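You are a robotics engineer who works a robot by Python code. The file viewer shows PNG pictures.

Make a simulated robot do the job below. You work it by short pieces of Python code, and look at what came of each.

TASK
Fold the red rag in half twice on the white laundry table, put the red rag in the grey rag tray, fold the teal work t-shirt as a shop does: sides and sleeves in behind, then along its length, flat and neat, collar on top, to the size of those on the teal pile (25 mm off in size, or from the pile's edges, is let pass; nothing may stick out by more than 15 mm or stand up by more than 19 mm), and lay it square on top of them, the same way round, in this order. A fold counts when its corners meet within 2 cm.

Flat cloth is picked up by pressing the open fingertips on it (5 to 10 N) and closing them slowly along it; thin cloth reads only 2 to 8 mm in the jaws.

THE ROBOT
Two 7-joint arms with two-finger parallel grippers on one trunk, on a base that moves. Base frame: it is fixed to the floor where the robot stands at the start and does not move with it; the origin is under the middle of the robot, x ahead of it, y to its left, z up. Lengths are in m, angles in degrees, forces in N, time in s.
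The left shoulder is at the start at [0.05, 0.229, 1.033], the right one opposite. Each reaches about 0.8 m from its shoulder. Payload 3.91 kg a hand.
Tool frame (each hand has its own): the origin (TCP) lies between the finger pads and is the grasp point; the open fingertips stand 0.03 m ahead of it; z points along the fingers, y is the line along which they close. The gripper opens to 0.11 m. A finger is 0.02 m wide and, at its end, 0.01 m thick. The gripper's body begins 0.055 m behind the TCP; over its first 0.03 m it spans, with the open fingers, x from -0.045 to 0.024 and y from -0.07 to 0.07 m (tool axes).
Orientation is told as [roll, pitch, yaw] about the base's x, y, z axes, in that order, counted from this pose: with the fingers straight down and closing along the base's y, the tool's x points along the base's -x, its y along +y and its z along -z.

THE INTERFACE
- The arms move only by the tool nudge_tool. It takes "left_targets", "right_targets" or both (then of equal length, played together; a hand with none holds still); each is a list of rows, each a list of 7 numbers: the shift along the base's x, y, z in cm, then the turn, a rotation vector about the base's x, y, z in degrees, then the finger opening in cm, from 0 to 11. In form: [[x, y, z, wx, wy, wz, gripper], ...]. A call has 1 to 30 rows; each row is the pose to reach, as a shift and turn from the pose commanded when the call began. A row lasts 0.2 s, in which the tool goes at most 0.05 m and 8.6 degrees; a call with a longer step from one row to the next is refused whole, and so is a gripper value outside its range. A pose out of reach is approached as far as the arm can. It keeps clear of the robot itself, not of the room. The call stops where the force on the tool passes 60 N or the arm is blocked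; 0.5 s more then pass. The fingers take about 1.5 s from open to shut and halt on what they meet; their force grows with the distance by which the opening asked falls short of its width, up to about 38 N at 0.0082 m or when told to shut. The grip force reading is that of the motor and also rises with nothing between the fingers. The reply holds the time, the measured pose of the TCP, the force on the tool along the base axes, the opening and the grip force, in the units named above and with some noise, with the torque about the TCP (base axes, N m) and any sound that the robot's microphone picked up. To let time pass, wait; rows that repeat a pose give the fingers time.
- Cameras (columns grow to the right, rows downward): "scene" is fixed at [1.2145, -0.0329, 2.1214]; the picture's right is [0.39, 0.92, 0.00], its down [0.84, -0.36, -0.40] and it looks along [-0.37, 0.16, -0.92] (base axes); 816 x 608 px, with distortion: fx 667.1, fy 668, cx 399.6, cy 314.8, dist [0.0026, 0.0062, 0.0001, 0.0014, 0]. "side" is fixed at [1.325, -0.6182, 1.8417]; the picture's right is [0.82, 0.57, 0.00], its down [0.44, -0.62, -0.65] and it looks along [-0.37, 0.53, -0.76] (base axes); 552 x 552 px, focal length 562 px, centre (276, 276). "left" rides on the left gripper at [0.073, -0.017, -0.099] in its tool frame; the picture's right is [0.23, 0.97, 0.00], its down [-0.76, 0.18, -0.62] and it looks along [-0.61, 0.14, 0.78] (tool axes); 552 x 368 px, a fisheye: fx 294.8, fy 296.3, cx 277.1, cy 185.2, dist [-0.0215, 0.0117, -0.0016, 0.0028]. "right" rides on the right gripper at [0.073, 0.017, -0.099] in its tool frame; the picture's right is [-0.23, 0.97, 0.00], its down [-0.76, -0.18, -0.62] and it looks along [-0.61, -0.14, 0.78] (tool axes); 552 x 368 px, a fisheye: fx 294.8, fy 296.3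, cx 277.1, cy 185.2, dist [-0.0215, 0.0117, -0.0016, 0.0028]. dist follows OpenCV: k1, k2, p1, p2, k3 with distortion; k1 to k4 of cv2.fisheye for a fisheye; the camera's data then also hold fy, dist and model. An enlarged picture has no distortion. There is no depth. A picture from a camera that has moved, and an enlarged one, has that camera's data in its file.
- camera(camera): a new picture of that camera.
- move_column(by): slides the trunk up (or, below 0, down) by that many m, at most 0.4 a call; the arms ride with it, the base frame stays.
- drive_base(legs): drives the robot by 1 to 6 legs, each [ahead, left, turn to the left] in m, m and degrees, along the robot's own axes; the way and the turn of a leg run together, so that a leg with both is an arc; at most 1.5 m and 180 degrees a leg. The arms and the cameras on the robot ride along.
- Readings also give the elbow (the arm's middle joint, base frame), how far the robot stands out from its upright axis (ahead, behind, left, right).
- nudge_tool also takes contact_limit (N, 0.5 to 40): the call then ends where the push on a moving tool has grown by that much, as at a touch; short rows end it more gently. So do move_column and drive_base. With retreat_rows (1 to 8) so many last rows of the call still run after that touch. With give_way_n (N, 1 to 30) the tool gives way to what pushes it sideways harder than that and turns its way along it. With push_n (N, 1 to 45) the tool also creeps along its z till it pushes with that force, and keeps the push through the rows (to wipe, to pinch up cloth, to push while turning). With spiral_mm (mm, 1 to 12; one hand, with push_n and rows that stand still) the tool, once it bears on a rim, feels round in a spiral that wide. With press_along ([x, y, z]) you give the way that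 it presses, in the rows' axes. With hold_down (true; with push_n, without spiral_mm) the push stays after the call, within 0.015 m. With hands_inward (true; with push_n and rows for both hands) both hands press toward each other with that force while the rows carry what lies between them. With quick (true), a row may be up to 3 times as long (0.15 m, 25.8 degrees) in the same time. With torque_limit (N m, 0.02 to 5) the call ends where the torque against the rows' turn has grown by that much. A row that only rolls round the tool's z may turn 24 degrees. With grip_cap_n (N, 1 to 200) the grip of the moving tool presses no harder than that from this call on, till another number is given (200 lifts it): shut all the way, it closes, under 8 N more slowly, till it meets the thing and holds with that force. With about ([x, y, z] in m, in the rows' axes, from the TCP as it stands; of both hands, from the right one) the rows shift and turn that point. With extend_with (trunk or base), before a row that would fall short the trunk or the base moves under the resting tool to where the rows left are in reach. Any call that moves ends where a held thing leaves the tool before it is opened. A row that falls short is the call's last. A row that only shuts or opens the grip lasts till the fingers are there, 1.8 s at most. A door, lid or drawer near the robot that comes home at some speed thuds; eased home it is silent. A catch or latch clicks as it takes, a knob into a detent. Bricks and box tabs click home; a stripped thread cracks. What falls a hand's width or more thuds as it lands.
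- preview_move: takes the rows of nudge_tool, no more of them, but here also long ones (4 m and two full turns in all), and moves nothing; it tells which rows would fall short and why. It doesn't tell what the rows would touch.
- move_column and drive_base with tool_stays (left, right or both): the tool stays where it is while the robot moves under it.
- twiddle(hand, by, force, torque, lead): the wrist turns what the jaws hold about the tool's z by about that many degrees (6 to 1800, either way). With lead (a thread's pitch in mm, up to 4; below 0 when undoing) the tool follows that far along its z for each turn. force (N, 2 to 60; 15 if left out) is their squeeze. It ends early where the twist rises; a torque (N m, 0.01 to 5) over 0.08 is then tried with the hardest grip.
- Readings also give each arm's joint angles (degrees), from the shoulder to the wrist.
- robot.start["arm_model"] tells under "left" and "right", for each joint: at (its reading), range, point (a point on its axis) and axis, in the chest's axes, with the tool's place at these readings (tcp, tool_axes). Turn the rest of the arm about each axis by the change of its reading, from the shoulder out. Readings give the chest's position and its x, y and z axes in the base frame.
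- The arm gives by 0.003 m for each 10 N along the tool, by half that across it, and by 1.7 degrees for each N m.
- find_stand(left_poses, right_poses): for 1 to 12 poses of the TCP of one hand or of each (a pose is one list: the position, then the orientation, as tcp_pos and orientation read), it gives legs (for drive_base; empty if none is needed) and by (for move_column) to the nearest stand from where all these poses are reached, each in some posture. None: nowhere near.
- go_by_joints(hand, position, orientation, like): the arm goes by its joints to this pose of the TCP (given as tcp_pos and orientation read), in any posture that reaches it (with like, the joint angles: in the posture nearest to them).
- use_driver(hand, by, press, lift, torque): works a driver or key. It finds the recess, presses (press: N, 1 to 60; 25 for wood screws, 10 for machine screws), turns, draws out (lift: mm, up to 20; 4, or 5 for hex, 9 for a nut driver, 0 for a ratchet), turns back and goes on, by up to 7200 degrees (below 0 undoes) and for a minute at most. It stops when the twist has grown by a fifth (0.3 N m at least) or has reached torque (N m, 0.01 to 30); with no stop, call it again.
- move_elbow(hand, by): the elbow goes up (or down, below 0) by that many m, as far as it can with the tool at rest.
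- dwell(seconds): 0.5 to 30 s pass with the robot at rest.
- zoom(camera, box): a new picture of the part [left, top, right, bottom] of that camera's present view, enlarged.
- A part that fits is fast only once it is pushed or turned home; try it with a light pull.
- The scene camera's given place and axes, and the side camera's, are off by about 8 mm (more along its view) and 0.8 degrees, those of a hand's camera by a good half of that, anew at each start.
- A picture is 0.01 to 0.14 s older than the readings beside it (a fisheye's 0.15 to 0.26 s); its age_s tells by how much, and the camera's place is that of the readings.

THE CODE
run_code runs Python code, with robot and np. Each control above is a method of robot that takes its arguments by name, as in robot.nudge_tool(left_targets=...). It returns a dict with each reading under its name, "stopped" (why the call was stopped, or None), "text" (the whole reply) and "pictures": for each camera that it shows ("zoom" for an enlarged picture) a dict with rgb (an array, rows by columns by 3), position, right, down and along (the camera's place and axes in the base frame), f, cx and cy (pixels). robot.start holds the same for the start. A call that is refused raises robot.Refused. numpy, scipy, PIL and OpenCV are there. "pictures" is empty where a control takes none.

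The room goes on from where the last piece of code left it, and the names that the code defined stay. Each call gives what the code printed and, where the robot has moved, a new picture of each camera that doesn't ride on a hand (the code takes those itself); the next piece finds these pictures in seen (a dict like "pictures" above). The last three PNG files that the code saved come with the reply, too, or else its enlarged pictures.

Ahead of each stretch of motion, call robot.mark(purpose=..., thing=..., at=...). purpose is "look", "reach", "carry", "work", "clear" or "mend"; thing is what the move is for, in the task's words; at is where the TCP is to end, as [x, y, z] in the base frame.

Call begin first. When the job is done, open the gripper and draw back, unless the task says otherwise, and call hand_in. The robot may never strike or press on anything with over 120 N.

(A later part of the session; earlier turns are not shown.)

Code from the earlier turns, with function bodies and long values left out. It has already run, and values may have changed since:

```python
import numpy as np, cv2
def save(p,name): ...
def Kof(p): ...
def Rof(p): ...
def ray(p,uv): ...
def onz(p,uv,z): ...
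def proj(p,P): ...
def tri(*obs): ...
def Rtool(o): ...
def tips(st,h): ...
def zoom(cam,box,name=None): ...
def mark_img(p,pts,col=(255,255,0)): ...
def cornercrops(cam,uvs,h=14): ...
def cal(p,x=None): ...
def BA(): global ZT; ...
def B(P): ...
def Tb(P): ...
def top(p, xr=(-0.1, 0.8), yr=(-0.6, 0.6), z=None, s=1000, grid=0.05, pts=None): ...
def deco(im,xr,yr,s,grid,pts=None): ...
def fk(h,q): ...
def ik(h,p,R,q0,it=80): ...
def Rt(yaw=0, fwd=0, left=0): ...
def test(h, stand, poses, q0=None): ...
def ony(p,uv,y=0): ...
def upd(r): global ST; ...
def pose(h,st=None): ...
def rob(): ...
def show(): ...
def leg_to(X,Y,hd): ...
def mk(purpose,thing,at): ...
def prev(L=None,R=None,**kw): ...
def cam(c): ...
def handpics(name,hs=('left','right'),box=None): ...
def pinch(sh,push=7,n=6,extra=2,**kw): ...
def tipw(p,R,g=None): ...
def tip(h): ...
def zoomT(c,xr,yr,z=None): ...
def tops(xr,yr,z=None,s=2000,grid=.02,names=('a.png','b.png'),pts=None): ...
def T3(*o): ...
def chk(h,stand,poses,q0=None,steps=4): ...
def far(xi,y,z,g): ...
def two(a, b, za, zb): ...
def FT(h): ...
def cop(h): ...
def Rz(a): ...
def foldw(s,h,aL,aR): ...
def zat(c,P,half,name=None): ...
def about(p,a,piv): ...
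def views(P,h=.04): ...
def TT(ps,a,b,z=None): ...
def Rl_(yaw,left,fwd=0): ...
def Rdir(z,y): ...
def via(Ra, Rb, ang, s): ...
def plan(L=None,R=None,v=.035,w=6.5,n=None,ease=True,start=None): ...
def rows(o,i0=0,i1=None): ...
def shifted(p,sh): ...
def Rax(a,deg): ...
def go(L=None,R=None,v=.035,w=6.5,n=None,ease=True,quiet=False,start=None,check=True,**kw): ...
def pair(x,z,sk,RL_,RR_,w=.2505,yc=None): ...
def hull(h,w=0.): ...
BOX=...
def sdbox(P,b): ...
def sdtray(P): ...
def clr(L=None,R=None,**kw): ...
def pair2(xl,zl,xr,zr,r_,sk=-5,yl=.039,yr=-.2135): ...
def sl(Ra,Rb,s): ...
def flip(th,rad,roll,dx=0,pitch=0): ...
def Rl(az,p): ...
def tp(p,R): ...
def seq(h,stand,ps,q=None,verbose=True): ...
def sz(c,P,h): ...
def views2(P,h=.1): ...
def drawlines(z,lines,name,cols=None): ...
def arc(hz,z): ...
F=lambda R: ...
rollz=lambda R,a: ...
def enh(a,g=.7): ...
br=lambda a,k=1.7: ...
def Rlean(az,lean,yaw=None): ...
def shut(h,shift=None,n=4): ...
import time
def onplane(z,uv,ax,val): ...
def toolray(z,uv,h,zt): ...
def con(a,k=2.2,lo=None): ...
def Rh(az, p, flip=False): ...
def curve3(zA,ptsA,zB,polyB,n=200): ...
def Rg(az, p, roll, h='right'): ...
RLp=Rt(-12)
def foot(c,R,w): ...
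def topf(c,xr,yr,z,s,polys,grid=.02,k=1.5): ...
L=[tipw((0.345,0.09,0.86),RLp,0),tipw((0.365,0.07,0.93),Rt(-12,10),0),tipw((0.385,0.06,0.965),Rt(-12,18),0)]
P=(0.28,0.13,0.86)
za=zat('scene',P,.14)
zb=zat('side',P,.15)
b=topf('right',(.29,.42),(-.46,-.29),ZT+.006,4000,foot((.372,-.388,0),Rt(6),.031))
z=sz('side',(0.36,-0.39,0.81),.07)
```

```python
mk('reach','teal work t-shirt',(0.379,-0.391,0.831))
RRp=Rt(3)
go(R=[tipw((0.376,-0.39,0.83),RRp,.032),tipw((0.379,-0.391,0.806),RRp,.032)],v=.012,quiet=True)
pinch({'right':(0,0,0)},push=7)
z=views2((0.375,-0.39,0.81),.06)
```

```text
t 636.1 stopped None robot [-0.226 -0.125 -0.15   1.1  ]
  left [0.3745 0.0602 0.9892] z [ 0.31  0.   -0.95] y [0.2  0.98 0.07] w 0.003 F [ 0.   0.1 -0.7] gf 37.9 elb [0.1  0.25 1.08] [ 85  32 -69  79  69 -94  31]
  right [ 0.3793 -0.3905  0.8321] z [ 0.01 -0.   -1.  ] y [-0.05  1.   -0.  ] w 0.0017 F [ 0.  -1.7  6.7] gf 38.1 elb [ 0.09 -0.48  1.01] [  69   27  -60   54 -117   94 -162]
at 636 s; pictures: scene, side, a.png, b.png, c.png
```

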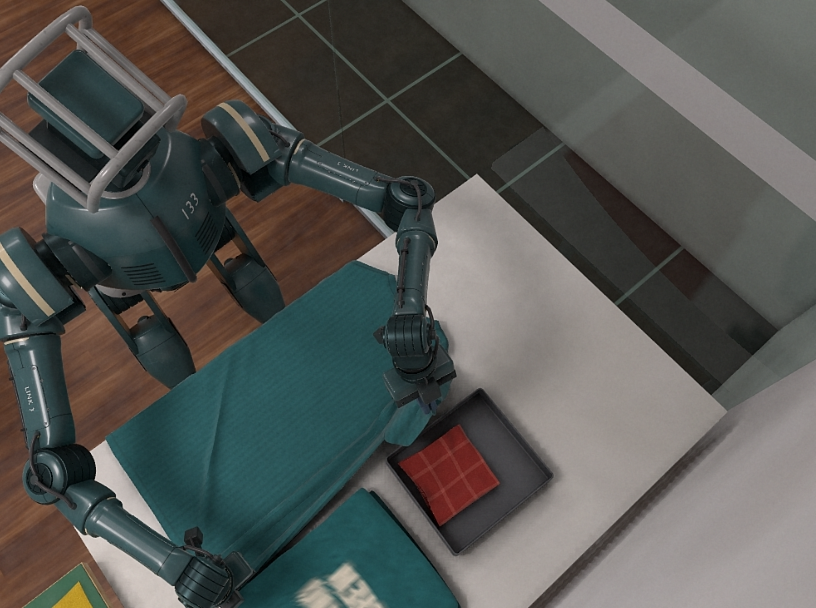

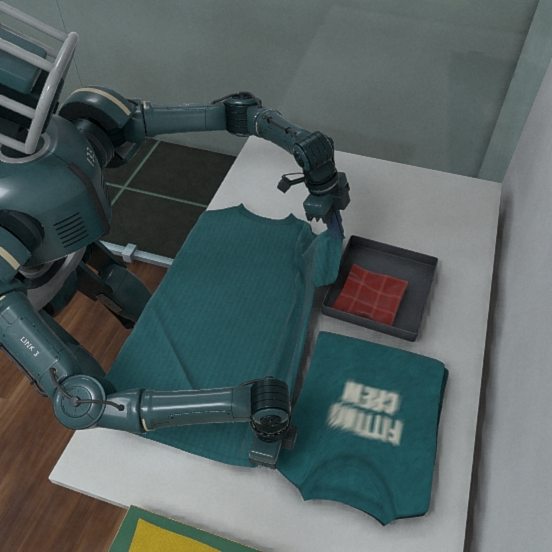

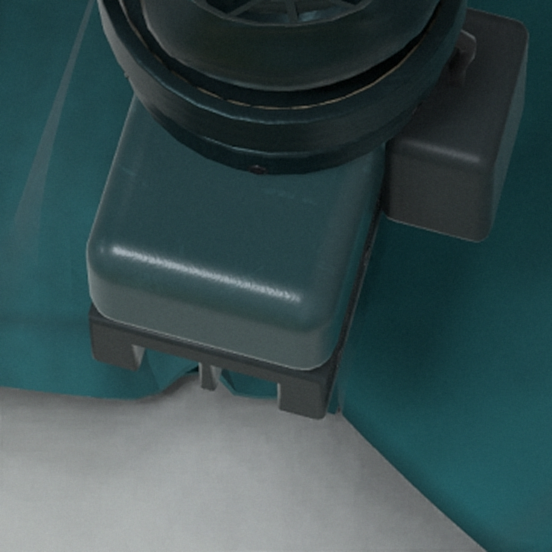

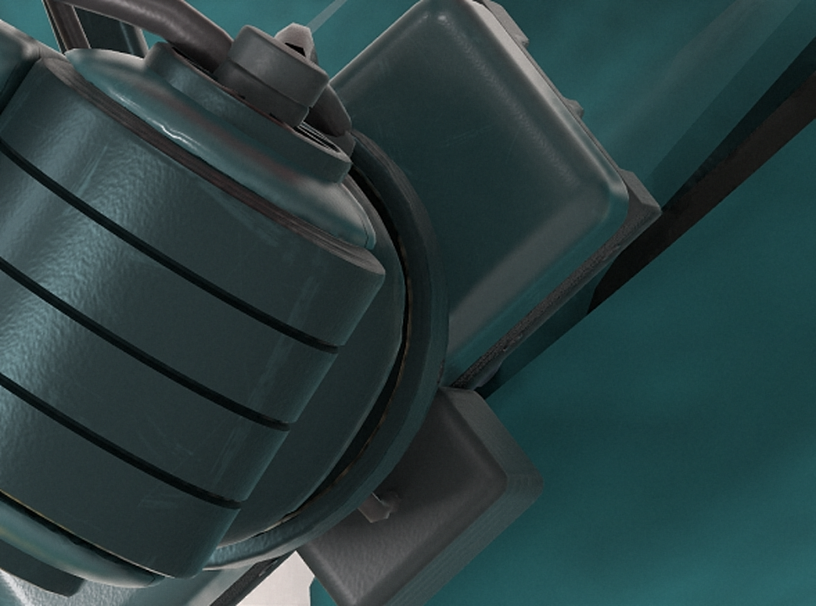

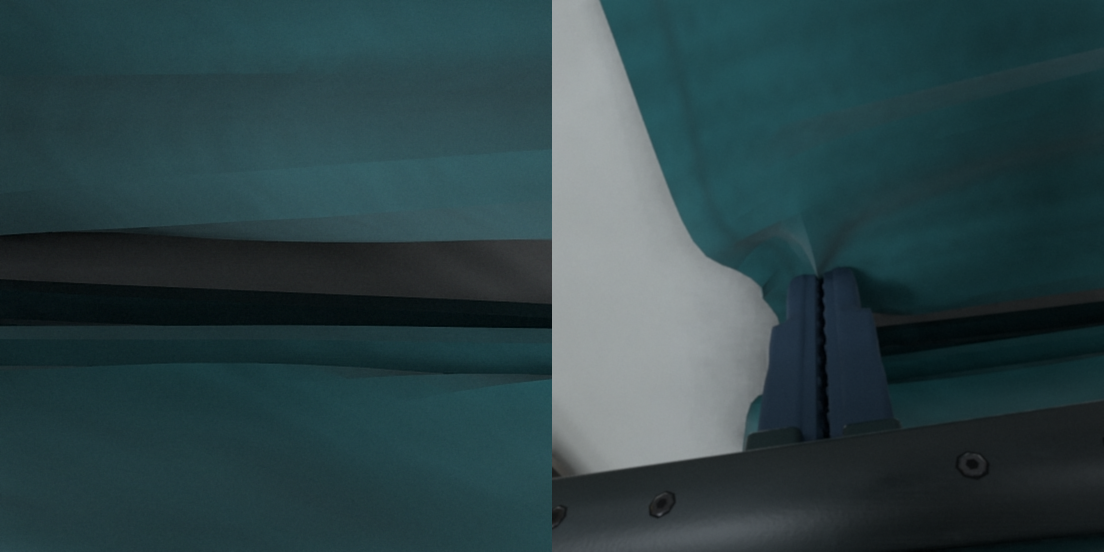

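```python
mk('work','teal work t-shirt',(0.35,-0.40,0.92))
L=[tipw((0.385,0.06,0.985),Rt(-12,20),0),tipw((0.38,0.055,1.02),Rt(-12,25),0)]
R=[tipw((0.376,-0.397,0.845),Rt(3,4),0),tipw((0.362,-0.405,0.895),Rt(3,12),0)]
go(L,R,v=.015)
time.sleep(.7)
ps=tops((-.08,.45),(-.55,.32),z=ZT+.004,s=1150,grid=.05,names=('a.png',None))
save(con(sz('side',(0.3,-0.1,0.88),.36)['rgb']),'b.png')
save(np.vstack([br(cam('left')['rgb'],1.4),br(cam('right')['rgb'],1.4)]),'c.png')
```

```text
t 638.2 stopped None robot [-0.226 -0.125 -0.15   1.1  ]
  left [0.3679 0.0547 1.0469] z [ 0.41  0.   -0.91] y [0.19 0.98 0.09] w 0.003 F [-0.  -0.1 -0.9] gf 37.7 elb [0.1  0.26 1.1 ] [ 89  33 -66  84  68 -96  34]
  right [ 0.355  -0.4055  0.9195] z [ 0.2   0.01 -0.98] y [-0.06  1.   -0.  ] w 0.0017 F [ 0.1 -0.1 -0.4] gf 38.2 elb [ 0.06 -0.54  1.03] [  70   40  -56   79 -116   96 -153]
at 639 s; pictures: scene, side, a.png, b.png, c.png
```

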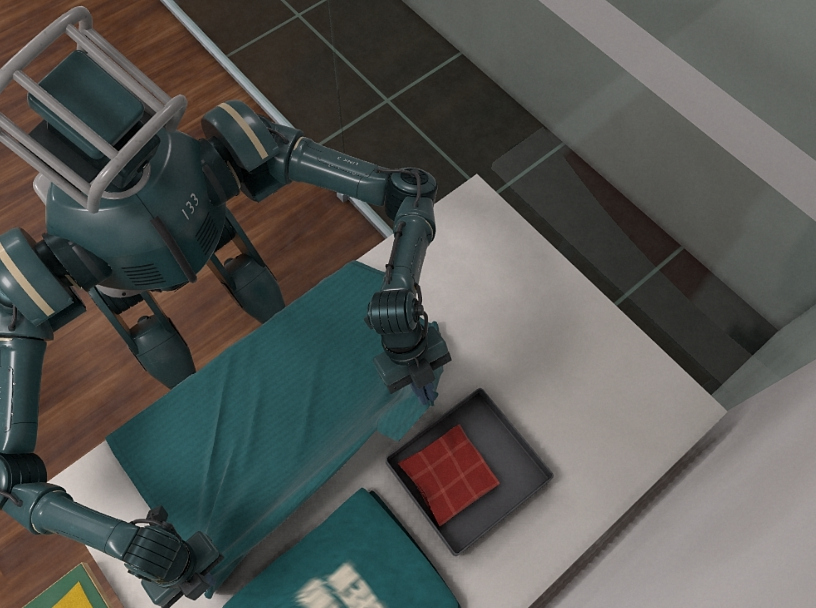

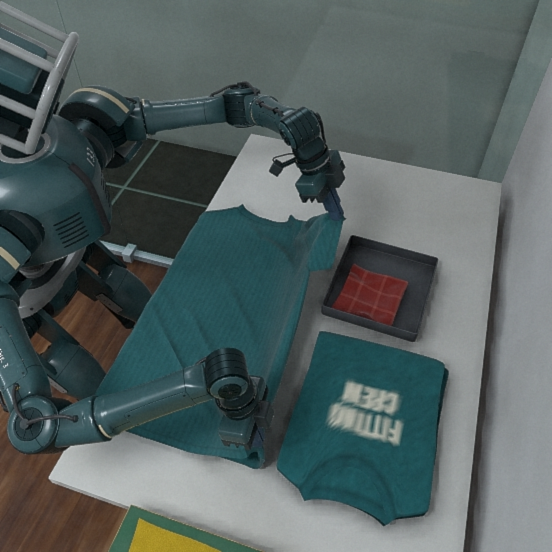

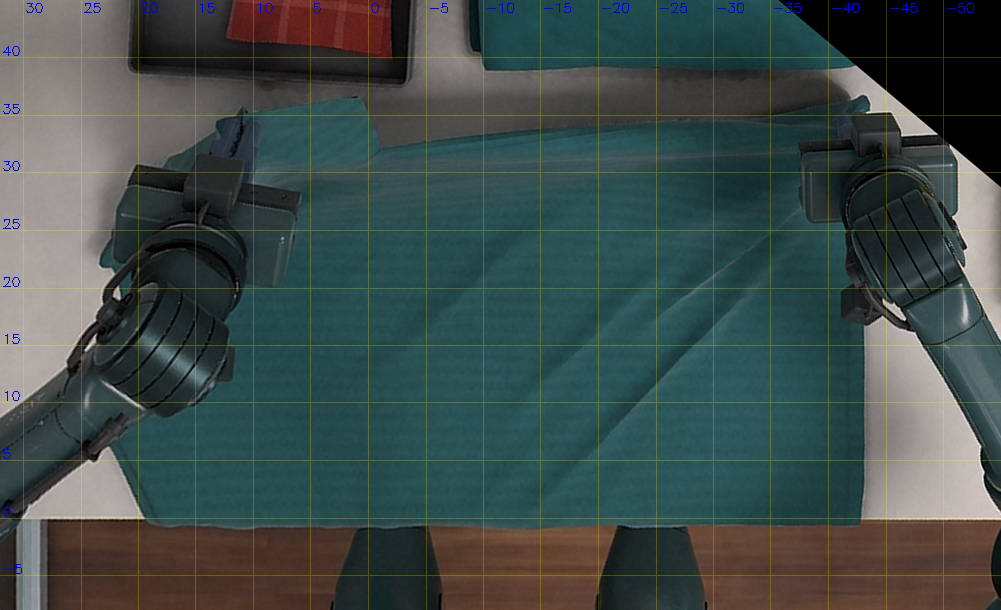

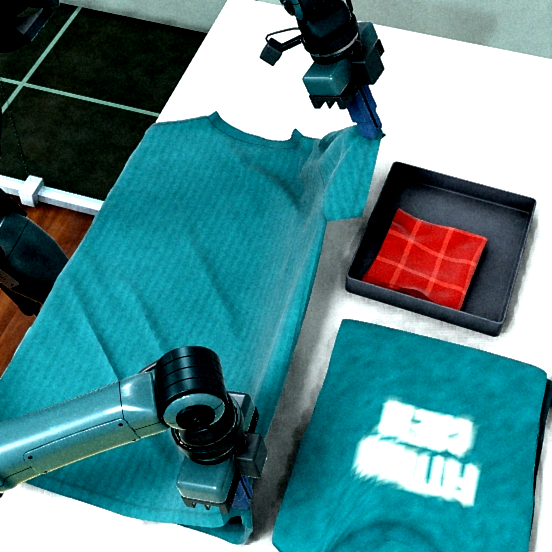

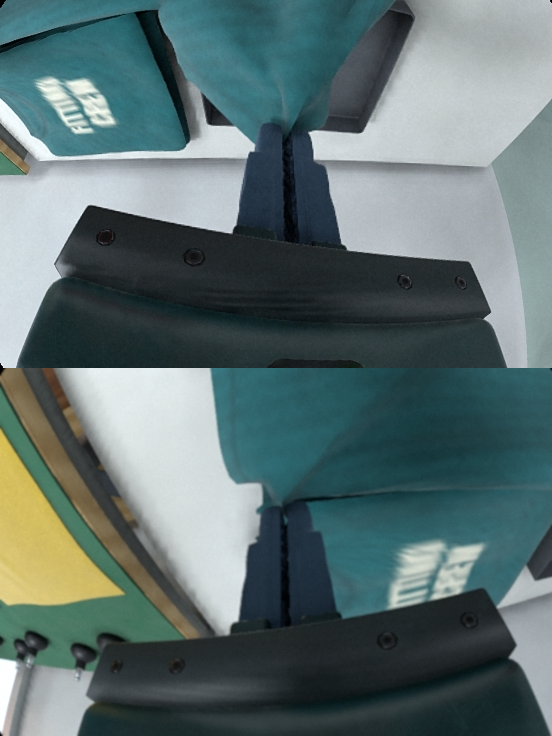

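```python
za=sz('side',(0.34,-0.41,0.85),.09);zb=sz('side',(0.32,0.07,0.92),.16);zc=sz('scene',(0.33,0.03,0.93),.13)
save(np.hstack([con(za['rgb']),con(zb['rgb'])]),'a.png');save(con(zc['rgb']),'b.png')
def weave(x0,x1,y0,y1,c='scene'):
    p=zoomT(c,(x0,x1),(y0,y1),ZT+.004);im=top(p,(x0,x1),(y0,y1),ZT+.004,2000,10.)[...,1].astype(float)[20:,40:]
    im=im-cv2.GaussianBlur(im,(0,0),12);w=np.outer(np.hanning(im.shape[0]),np.hanning(im.shape[1]));Fq=np.abs(np.fft.fftshift(np.fft.fft2(im*w,(4096,4096))))
    f=np.fft.fftshift(np.fft.fftfreq(4096,1/2000));m=(f[:,None]>50)&(f[:,None]<130)&(abs(f[None])<40);i,j=np.unravel_index(np.argmax(Fq*m),Fq.shape)
    print('period',round(1/f[i],4),'dX/dY deg',round(np.degrees(np.arctan(-f[j]/f[i])),2),'peak',int(Fq[i,j]))
weave(0.01,.2,-.2,.08);weave(0.01,.16,-.42,-.15)
zd=sz('scene',(0.35,-0.41,0.85),.06);save(con(zd['rgb']),'c.png')
```

```text
period 0.0128 dX/dY deg -0.0 peak 43172
period 0.0129 dX/dY deg -0.72 peak 28489
at 639 s; pictures: a.png, b.png, c.png
```

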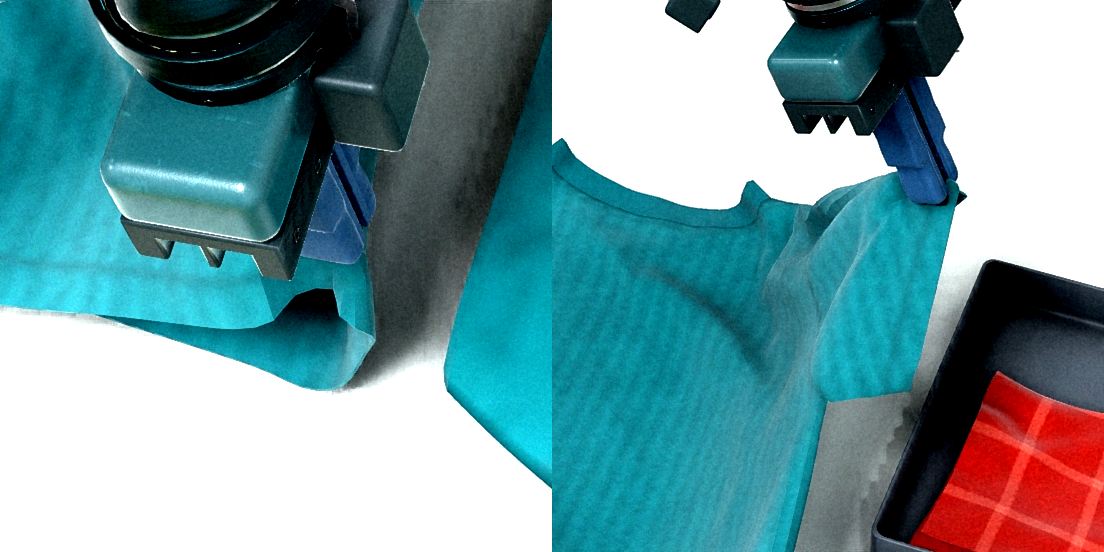

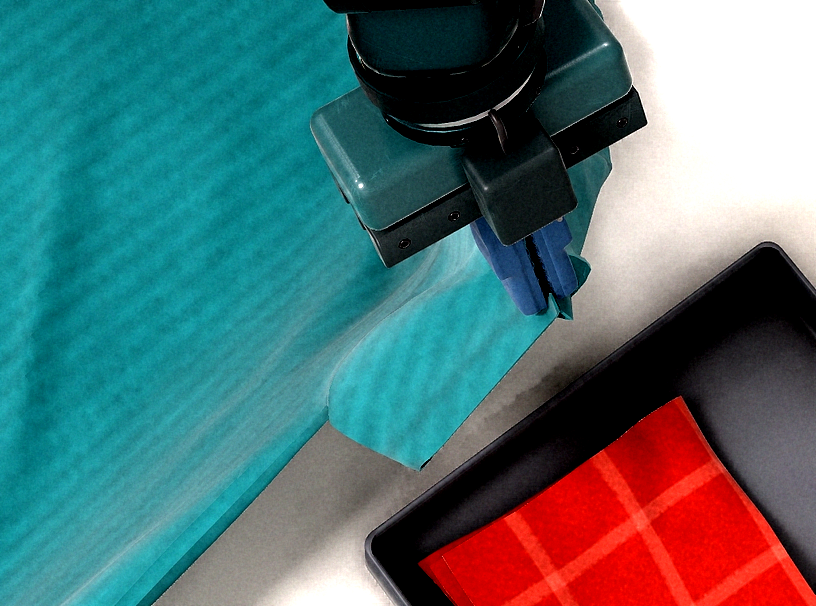

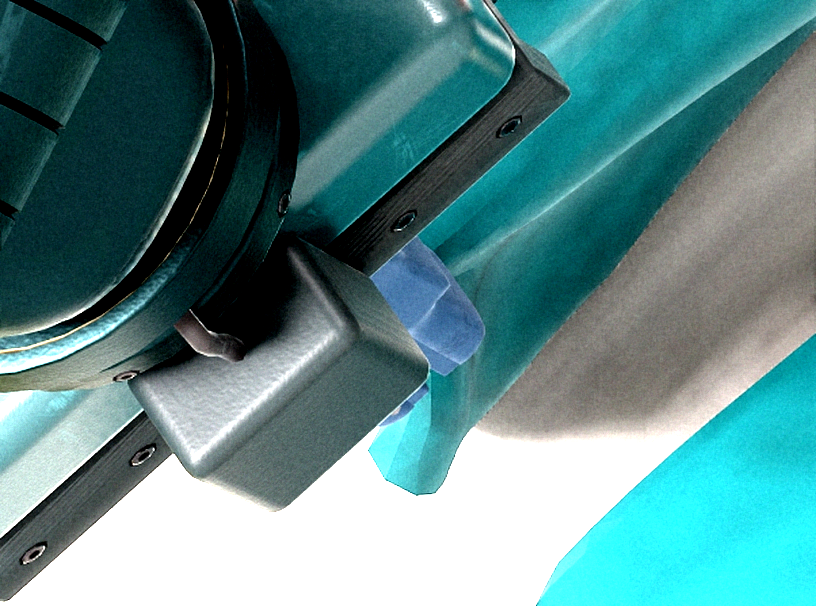

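```python
print('armpit',T3((zc,(329,416)),(zb,(275,402))),'cuff low',T3((zc,(421,470)),(zb,(360,391))),'cuff pinch',T3((zc,(570,318)),(zb,(413,199))))
print(tip('left'),tip('right'))
for X in (-.226,-.30,-.36):
    st=(X,-.125,0,1.10);print('stand',X)
    seq('right',st,[((.29,-.40,.905),Rt(0,30)),((.23,-.40,.87),Rt(0,40)),((.185,-.40,.815),Rt(0,45))])
    seq('left',st,[((.29,.05,1.03),Rt(-12,35)),((.15,.045,.99),Rt(-12,45)),((.06,.04,.83),Rt(-12,45))]);
```

```text
armpit (array([ 0.3458, -0.026 ,  0.9245]), array([0.0005, 0.0005])) cuff low (array([ 0.3896, -0.0127,  0.9346]), array([0.0004, 0.0004])) cuff pinch (array([0.3942, 0.0583, 1.0152]), array([0.0004, 0.0004]))
[0.3804 0.0548 1.0196] [ 0.3611 -0.4052  0.8901]
stand -0.226
   [ 0.29  -0.4    0.905] err 0.0 marg 27 [  55.   57.  -48.  116. -124.   88. -133.] elb [-0.02 -0.61  1.01]
   [ 0.23 -0.4   0.87] err 0.0 marg 10 [  40.   70.  -49.  134. -140.   74. -119.] elb [-0.09 -0.64  1.02]
   [ 0.185 -0.4    0.815] err 0.0026 marg 3 [  -6.   59.  -16.  140. -161.   70. -128.] elb [-0.17 -0.62  0.94]
   [0.29 0.05 1.03] err 0.0 marg 17 [ 87.  44. -65. 115.  65. -98.  51.] elb [0.06 0.31 1.1 ]
   [0.15  0.045 0.99 ] err 0.0428 marg 3 [  91.   49.  -73.  141.   65. -104.   76.] elb [0.04 0.32 1.11]
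   [0.06 0.04 0.83] err 0.0781 marg 3 [  90.    9. -140.  141.   29. -110.  140.] elb [0.13 0.14 1.09]
stand -0.3
   [ 0.29  -0.4    0.905] err 0.0 marg 30 [  61.   47.  -51.   97. -127.   85. -142.] elb [-0.05 -0.57  1.  ]
   [ 0.23 -0.4   0.87] err 0.0 marg 26 [  47.   60.  -50.  118. -138.   74. -128.] elb [-0.12 -0.61  0.99]
   [ 0.185 -0.4    0.815] err 0.0001 marg 8 [  34.   66.  -55.  126. -156.   64. -116.] elb [-0.16 -0.63  0.99]
   [0.29 0.05 1.03] err 0.0 marg 22 [ 87.  37. -65.  98.  61. -93.  41.] elb [0.01 0.28 1.09]
   [0.15  0.045 0.99 ] err 0.0001 marg 6 [ 80.  51. -68. 138.  51. -98.  65.] elb [-0.04  0.33  1.07]
   [0.06 0.04 0.83] err 0.0379 marg 3 [  64.   48. -100.  141.   14.  -96.   85.] elb [-0.05  0.32  1.  ]
stand -0.36
   [ 0.29  -0.4    0.905] err 0.0 marg 23 [  67.   39.  -53.   80. -128.   82. -149.] elb [-0.07 -0.54  1.01]
   [ 0.23 -0.4   0.87] err 0.0 marg 26 [  52.   52.  -51.  104. -138.   72. -136.] elb [-0.14 -0.59  0.98]
   [ 0.185 -0.4    0.815] err 0.0001 marg 13 [  40.   58.  -54.  114. -151.   63. -124.] elb [-0.19 -0.61  0.97]
   [0.29 0.05 1.03] err 0.0003 marg 27 [ 88.  31. -66.  81.  59. -88.  32.] elb [-0.03  0.25  1.1 ]
   [0.15  0.045 0.99 ] err 0.0 marg 18 [ 78.  48. -67. 126.  48. -92.  57.] elb [-0.09  0.32  1.06]
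   [0.06 0.04 0.83] err 0.0001 marg 5 [ 56.  52. -84. 139.  16. -88.  73.] elb [-0.14  0.34  0.99]
at 639 s; pictures: none, as the robot has not moved
```

```python
mk('work','teal work t-shirt',(0.235,0.055,1.047))
upd(robot.drive_base(legs=[leg_to(-0.358,-0.125,0)]));show()
time.sleep(.7)
ps=tops((-.08,.45),(-.55,.32),z=ZT+.004,s=1150,grid=.05,names=('a.png',None))
save(con(sz('side',(0.24,-0.1,0.88),.36)['rgb']),'b.png')
save(np.vstack([br(cam('left')['rgb'],1.4),br(cam('right')['rgb'],1.4)]),'c.png')
```

```text
t 640.5 stopped None robot [-0.359 -0.121  0.05   1.1  ]
  left [0.2352 0.0564 1.0471] z [ 0.41  0.   -0.91] y [0.19 0.98 0.09] w 0.003 F [-0.3 -0.2 -0.5] gf 38.3 elb [-0.04  0.26  1.1 ] [ 89  33 -66  84  68 -96  34]
  right [ 0.2234 -0.404   0.9198] z [ 0.2   0.01 -0.98] y [-0.06  1.   -0.  ] w 0.0017 F [-0.2 -0.4  0.2] gf 38.4 elb [-0.07 -0.54  1.02] [  70   40  -56   79 -115   96 -153]
at 643 s; pictures: scene, side, a.png, b.png, c.png
```

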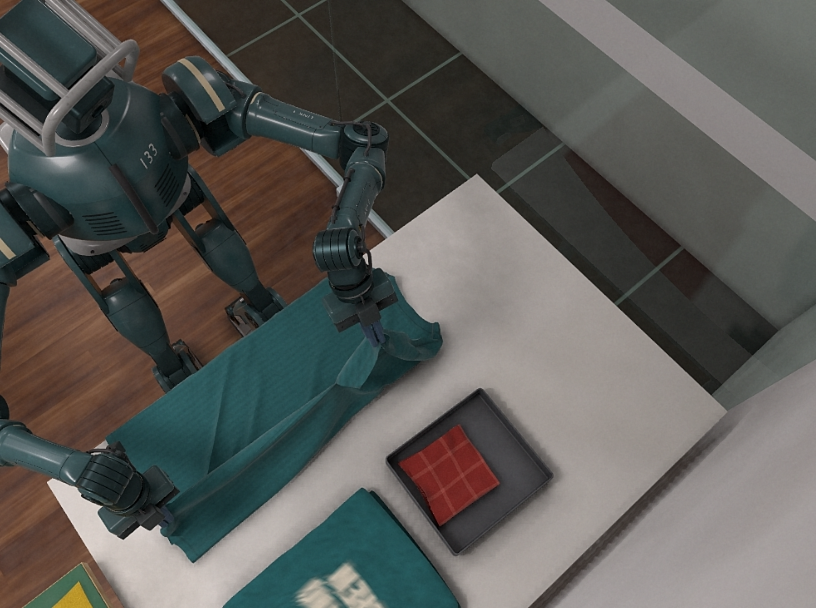

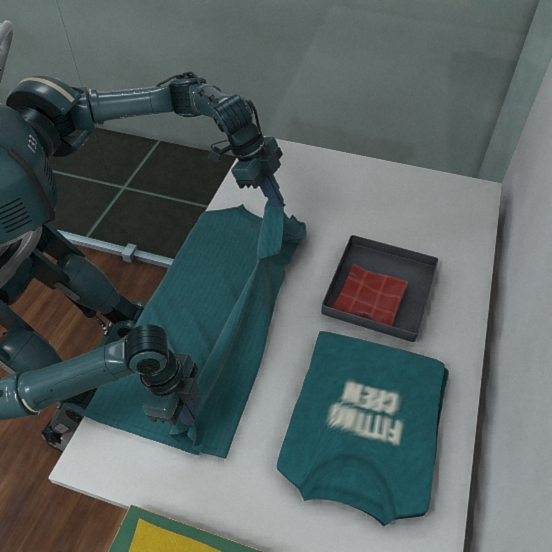

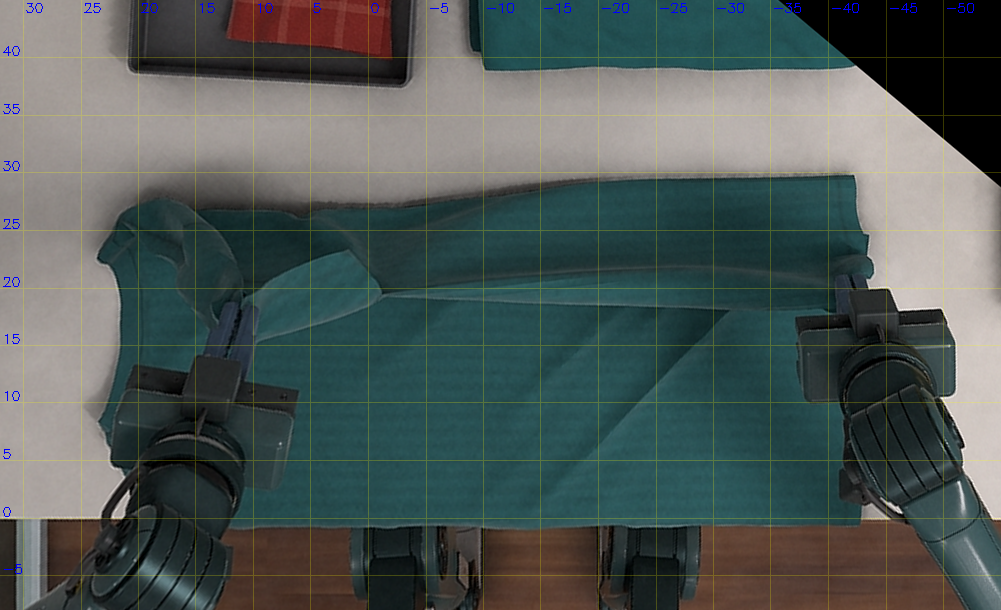

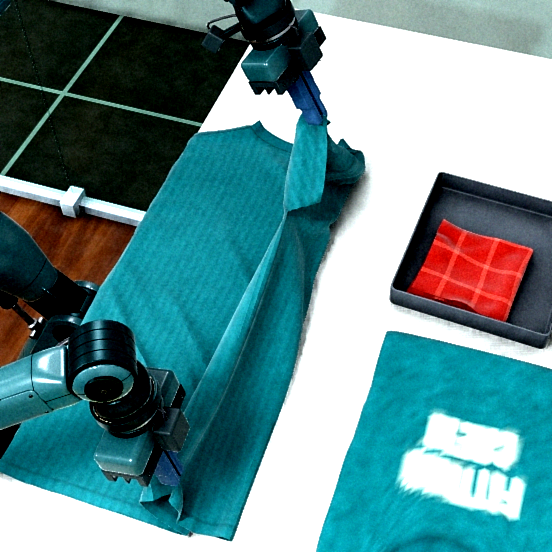

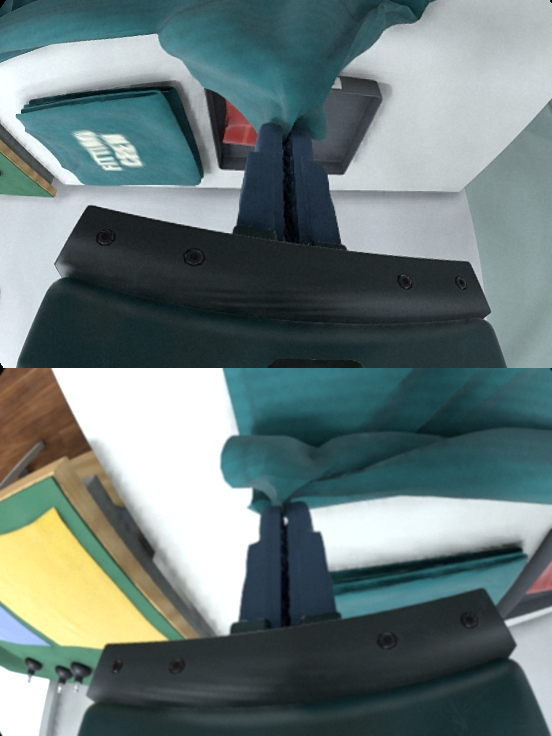

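```python
za=sz('side',(0.24,-0.40,0.85),.10);zb=sz('side',(0.25,0.09,0.90),.16)
zc=sz('scene',(0.25,0.09,0.90),.14);zd=sz('scene',(0.24,-0.35,0.85),.11)
save(np.hstack([con(za['rgb']),con(zb['rgb'])]),'a.png');save(con(zc['rgb']),'b.png');save(con(zd['rgb']),'c.png')
```

```text
at 646 s; pictures: a.png, b.png, c.png
```

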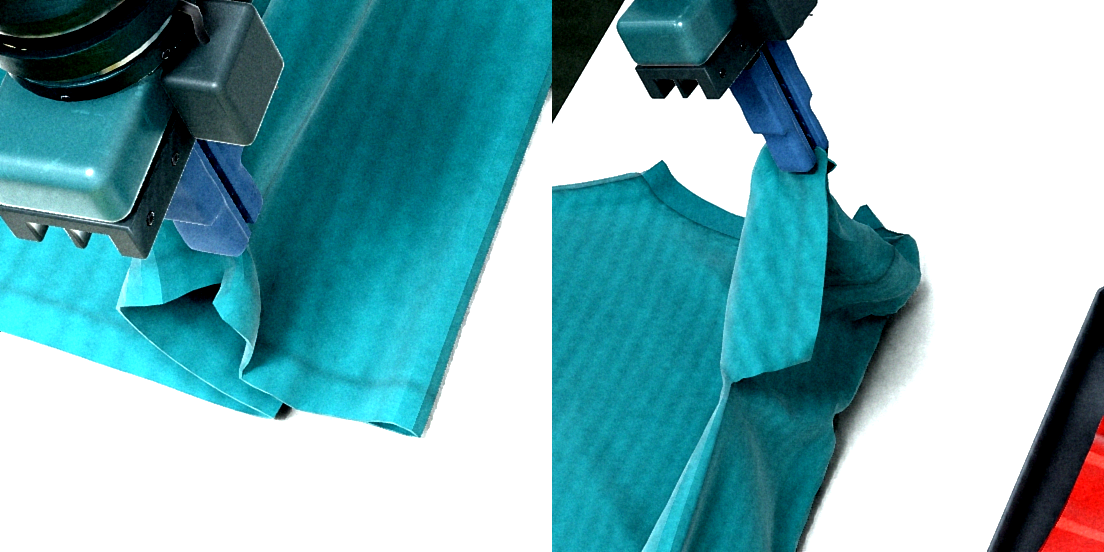

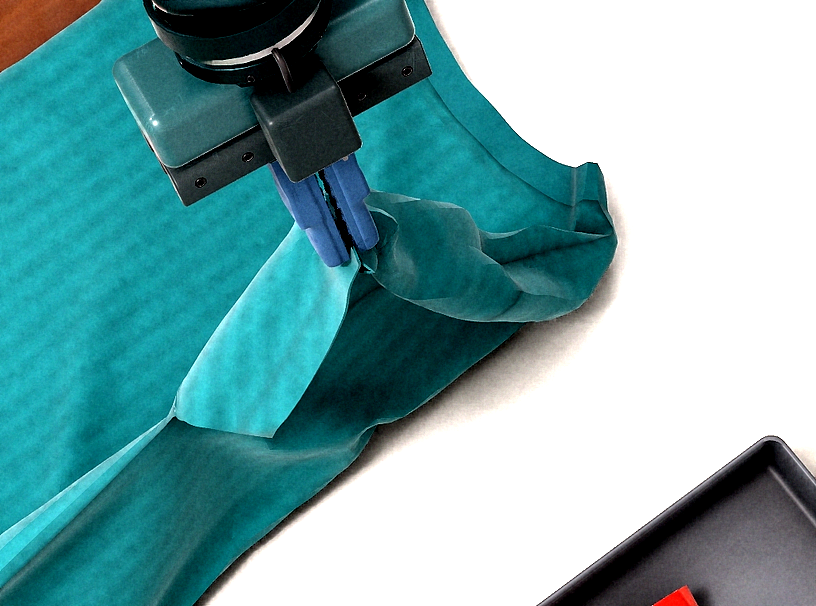

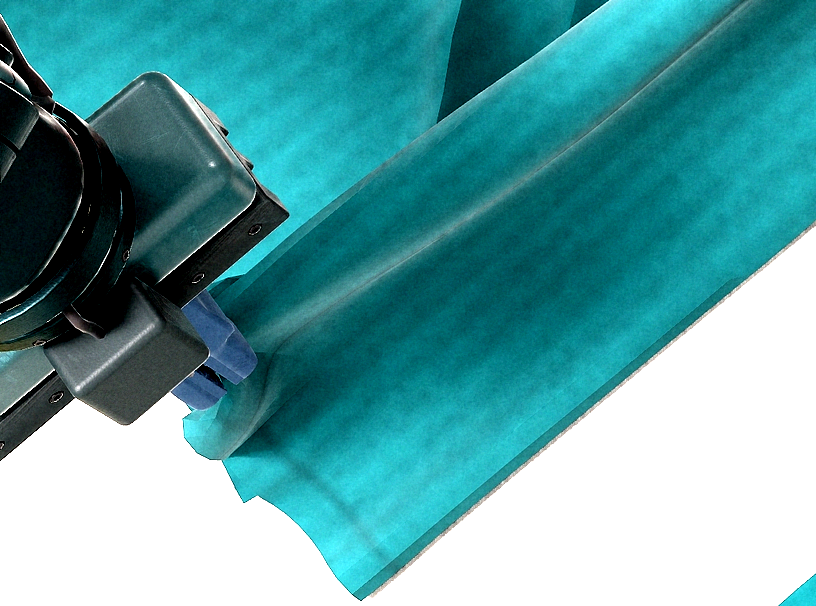

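```python
mk('work','teal work t-shirt',(0.06,0.058,0.84))
L=[tipw((0.21,0.057,0.975),Rt(-8,35),0),tipw((0.155,0.058,0.915),Rt(-4,45),0)]
R=[tipw((0.215,-0.403,0.868),Rt(2,12),0),tipw((0.198,-0.403,0.842),Rt(0,12),0)]
go(L,R,v=.018)
time.sleep(.7)
ps=tops((-.08,.45),(-.55,.32),z=ZT+.004,s=1150,grid=.05,names=('a.png',None))
za=sz('side',(0.22,-0.40,0.83),.10);zb=sz('side',(0.22,0.09,0.86),.16)
zc=sz('scene',(0.22,0.09,0.86),.14)
save(np.hstack([con(za['rgb']),con(zb['rgb'])]),'b.png');save(con(zc['rgb']),'c.png')
```

```text
t 648.7 stopped None robot [-0.357 -0.124  0.05   1.1  ]
  left [0.1348 0.0581 0.9361] z [ 0.71 -0.   -0.71] y [0.05 1.   0.05] w 0.003 F [-0.3  0.1 -0.6] gf 38.4 elb [-0.11  0.33  1.03] [ 68  51 -71 126  37 -84  66]
  right [ 0.1934 -0.4024  0.8712] z [ 0.21 -0.   -0.98] y [-0.  1. -0.] w 0.0017 F [ 0.1 -0.2 -0.2] gf 37.2 elb [-0.1  -0.56  1.  ] [  62   44  -57   88 -117   92 -146]
at 649 s; pictures: scene, side, a.png, b.png, c.png
```

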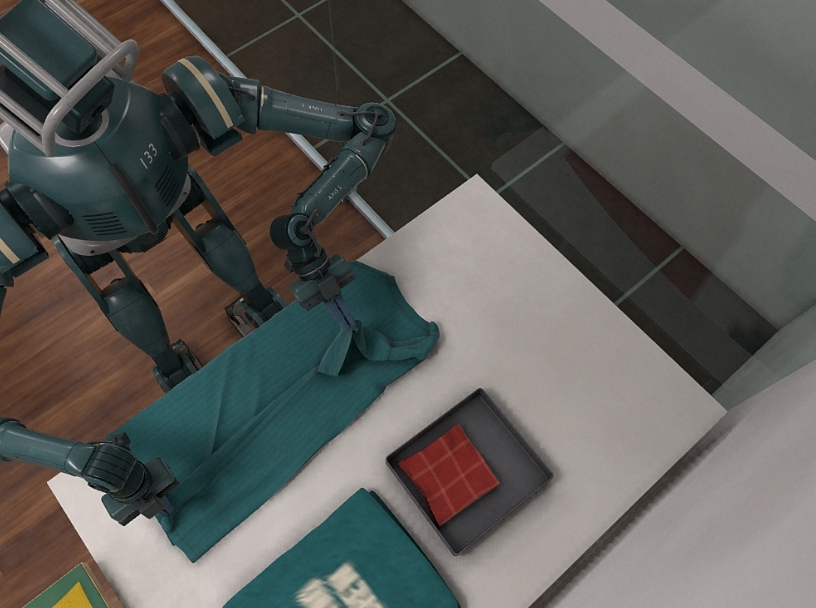

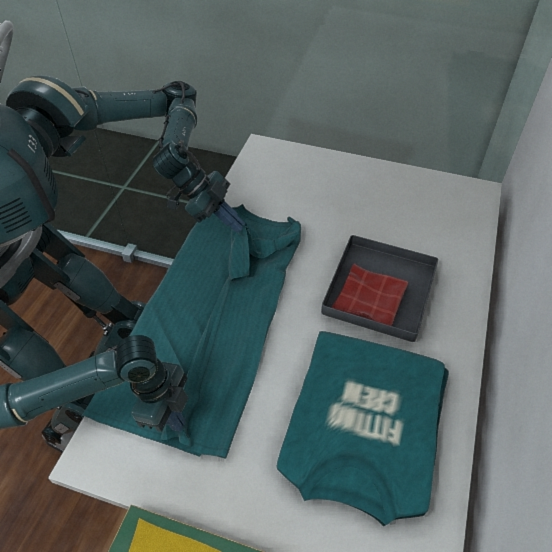

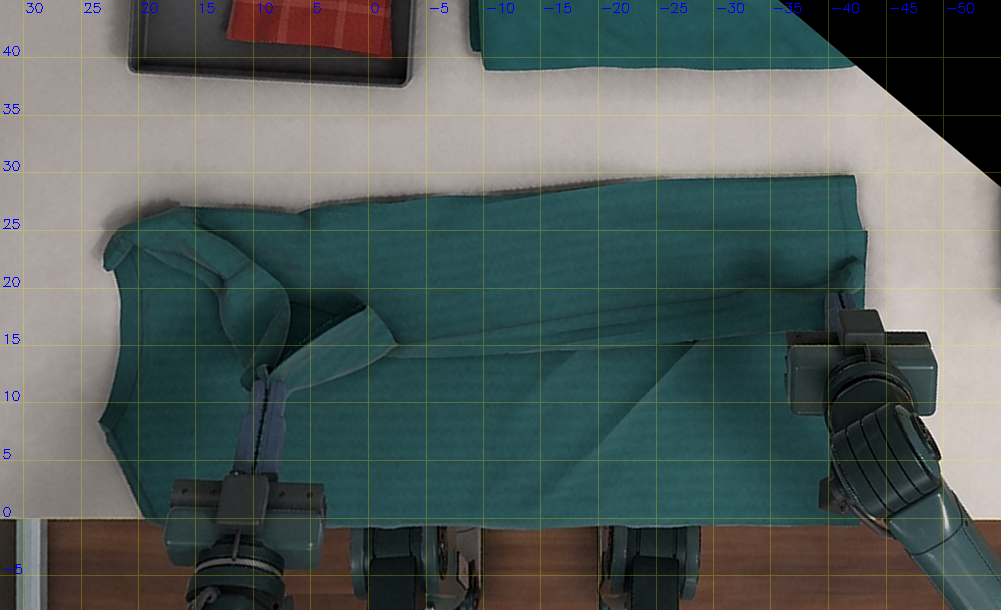

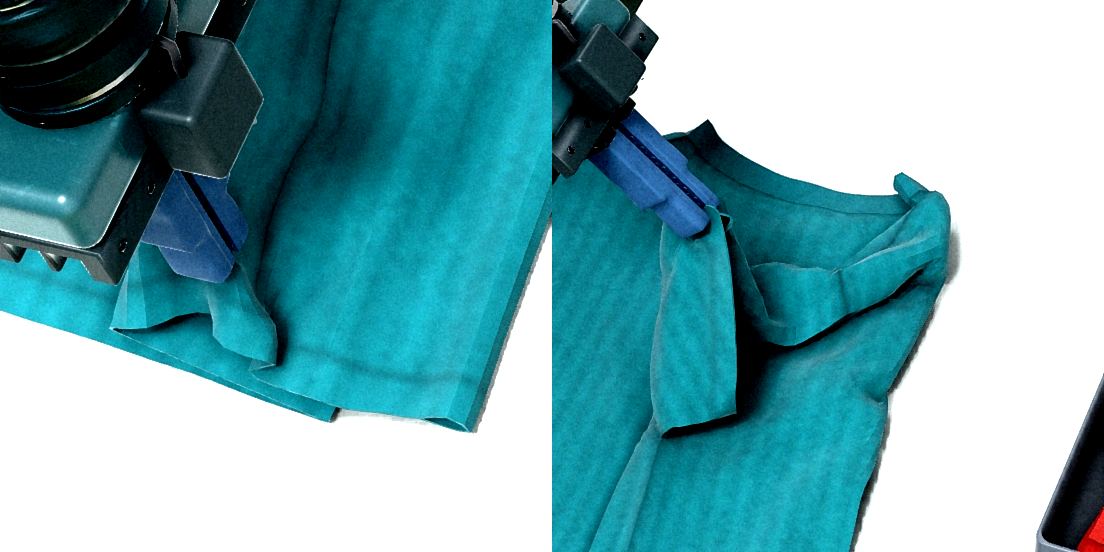

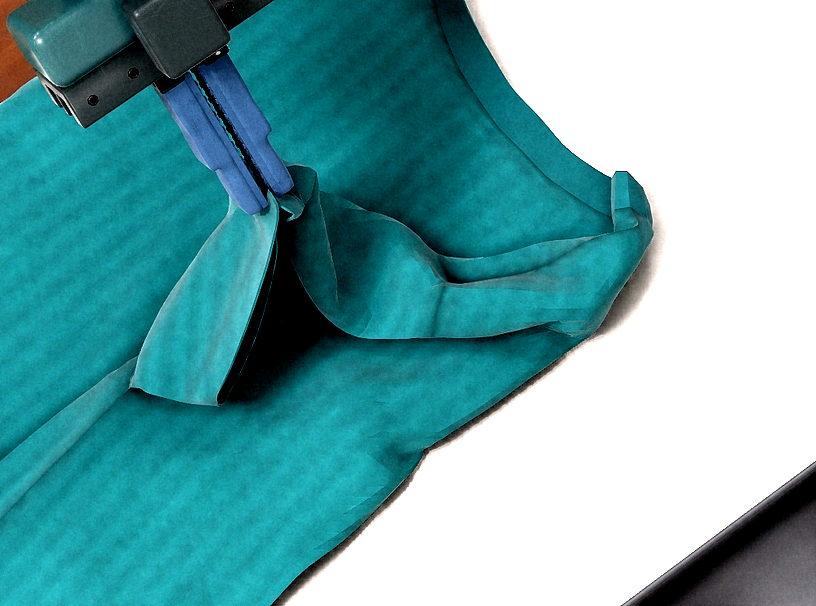

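```python
L=[tipw((0.118,0.06,0.868),Rt(0,50),0),tipw((0.078,0.06,0.824),Rt(0,52),0)]
R=[tipw((0.18,-0.403,0.826),Rt(0,6),0),tipw((0.160,-0.403,0.814),Rt(0,0),0)]
prev(L,R);clr(L,R)
go(L,R,v=.015)
time.sleep(.7)
ps=tops((-.08,.45),(-.55,.32),z=ZT+.004,s=1150,grid=.05,names=('a.png',None))
za=sz('side',(0.2,-0.40,0.82),.11);zb=sz('side',(0.18,0.09,0.83),.15)
zc=sz('scene',(0.18,0.09,0.83),.14)
save(np.hstack([con(za['rgb']),con(zb['rgb'])]),'b.png');save(con(zc['rgb']),'c.png')
```

```text
5 rows; every row is in reach
clear {'left': {'fing-table': 0.018}, 'right': {'fing-table': 0.016}}
t 651.0 stopped None robot [-0.357 -0.124  0.05   1.1  ]
  left [0.0546 0.06   0.8425] z [ 0.79  0.   -0.61] y [-0.  1.  0.] w 0.003 F [ 0.1 -0.2 -0.6] gf 37.7 elb [-0.16  0.35  0.98] [ 49  56 -82 138   4 -82  85]
  right [ 0.1596 -0.4028  0.8442] z [-0.  0. -1.] y [0. 1. 0.] w 0.0017 F [ 0.1 -0.4  0. ] gf 38.2 elb [-0.1  -0.55  1.  ] [  61   44  -58   85 -111   99 -146]
at 651 s; pictures: scene, side, a.png, b.png, c.png
```

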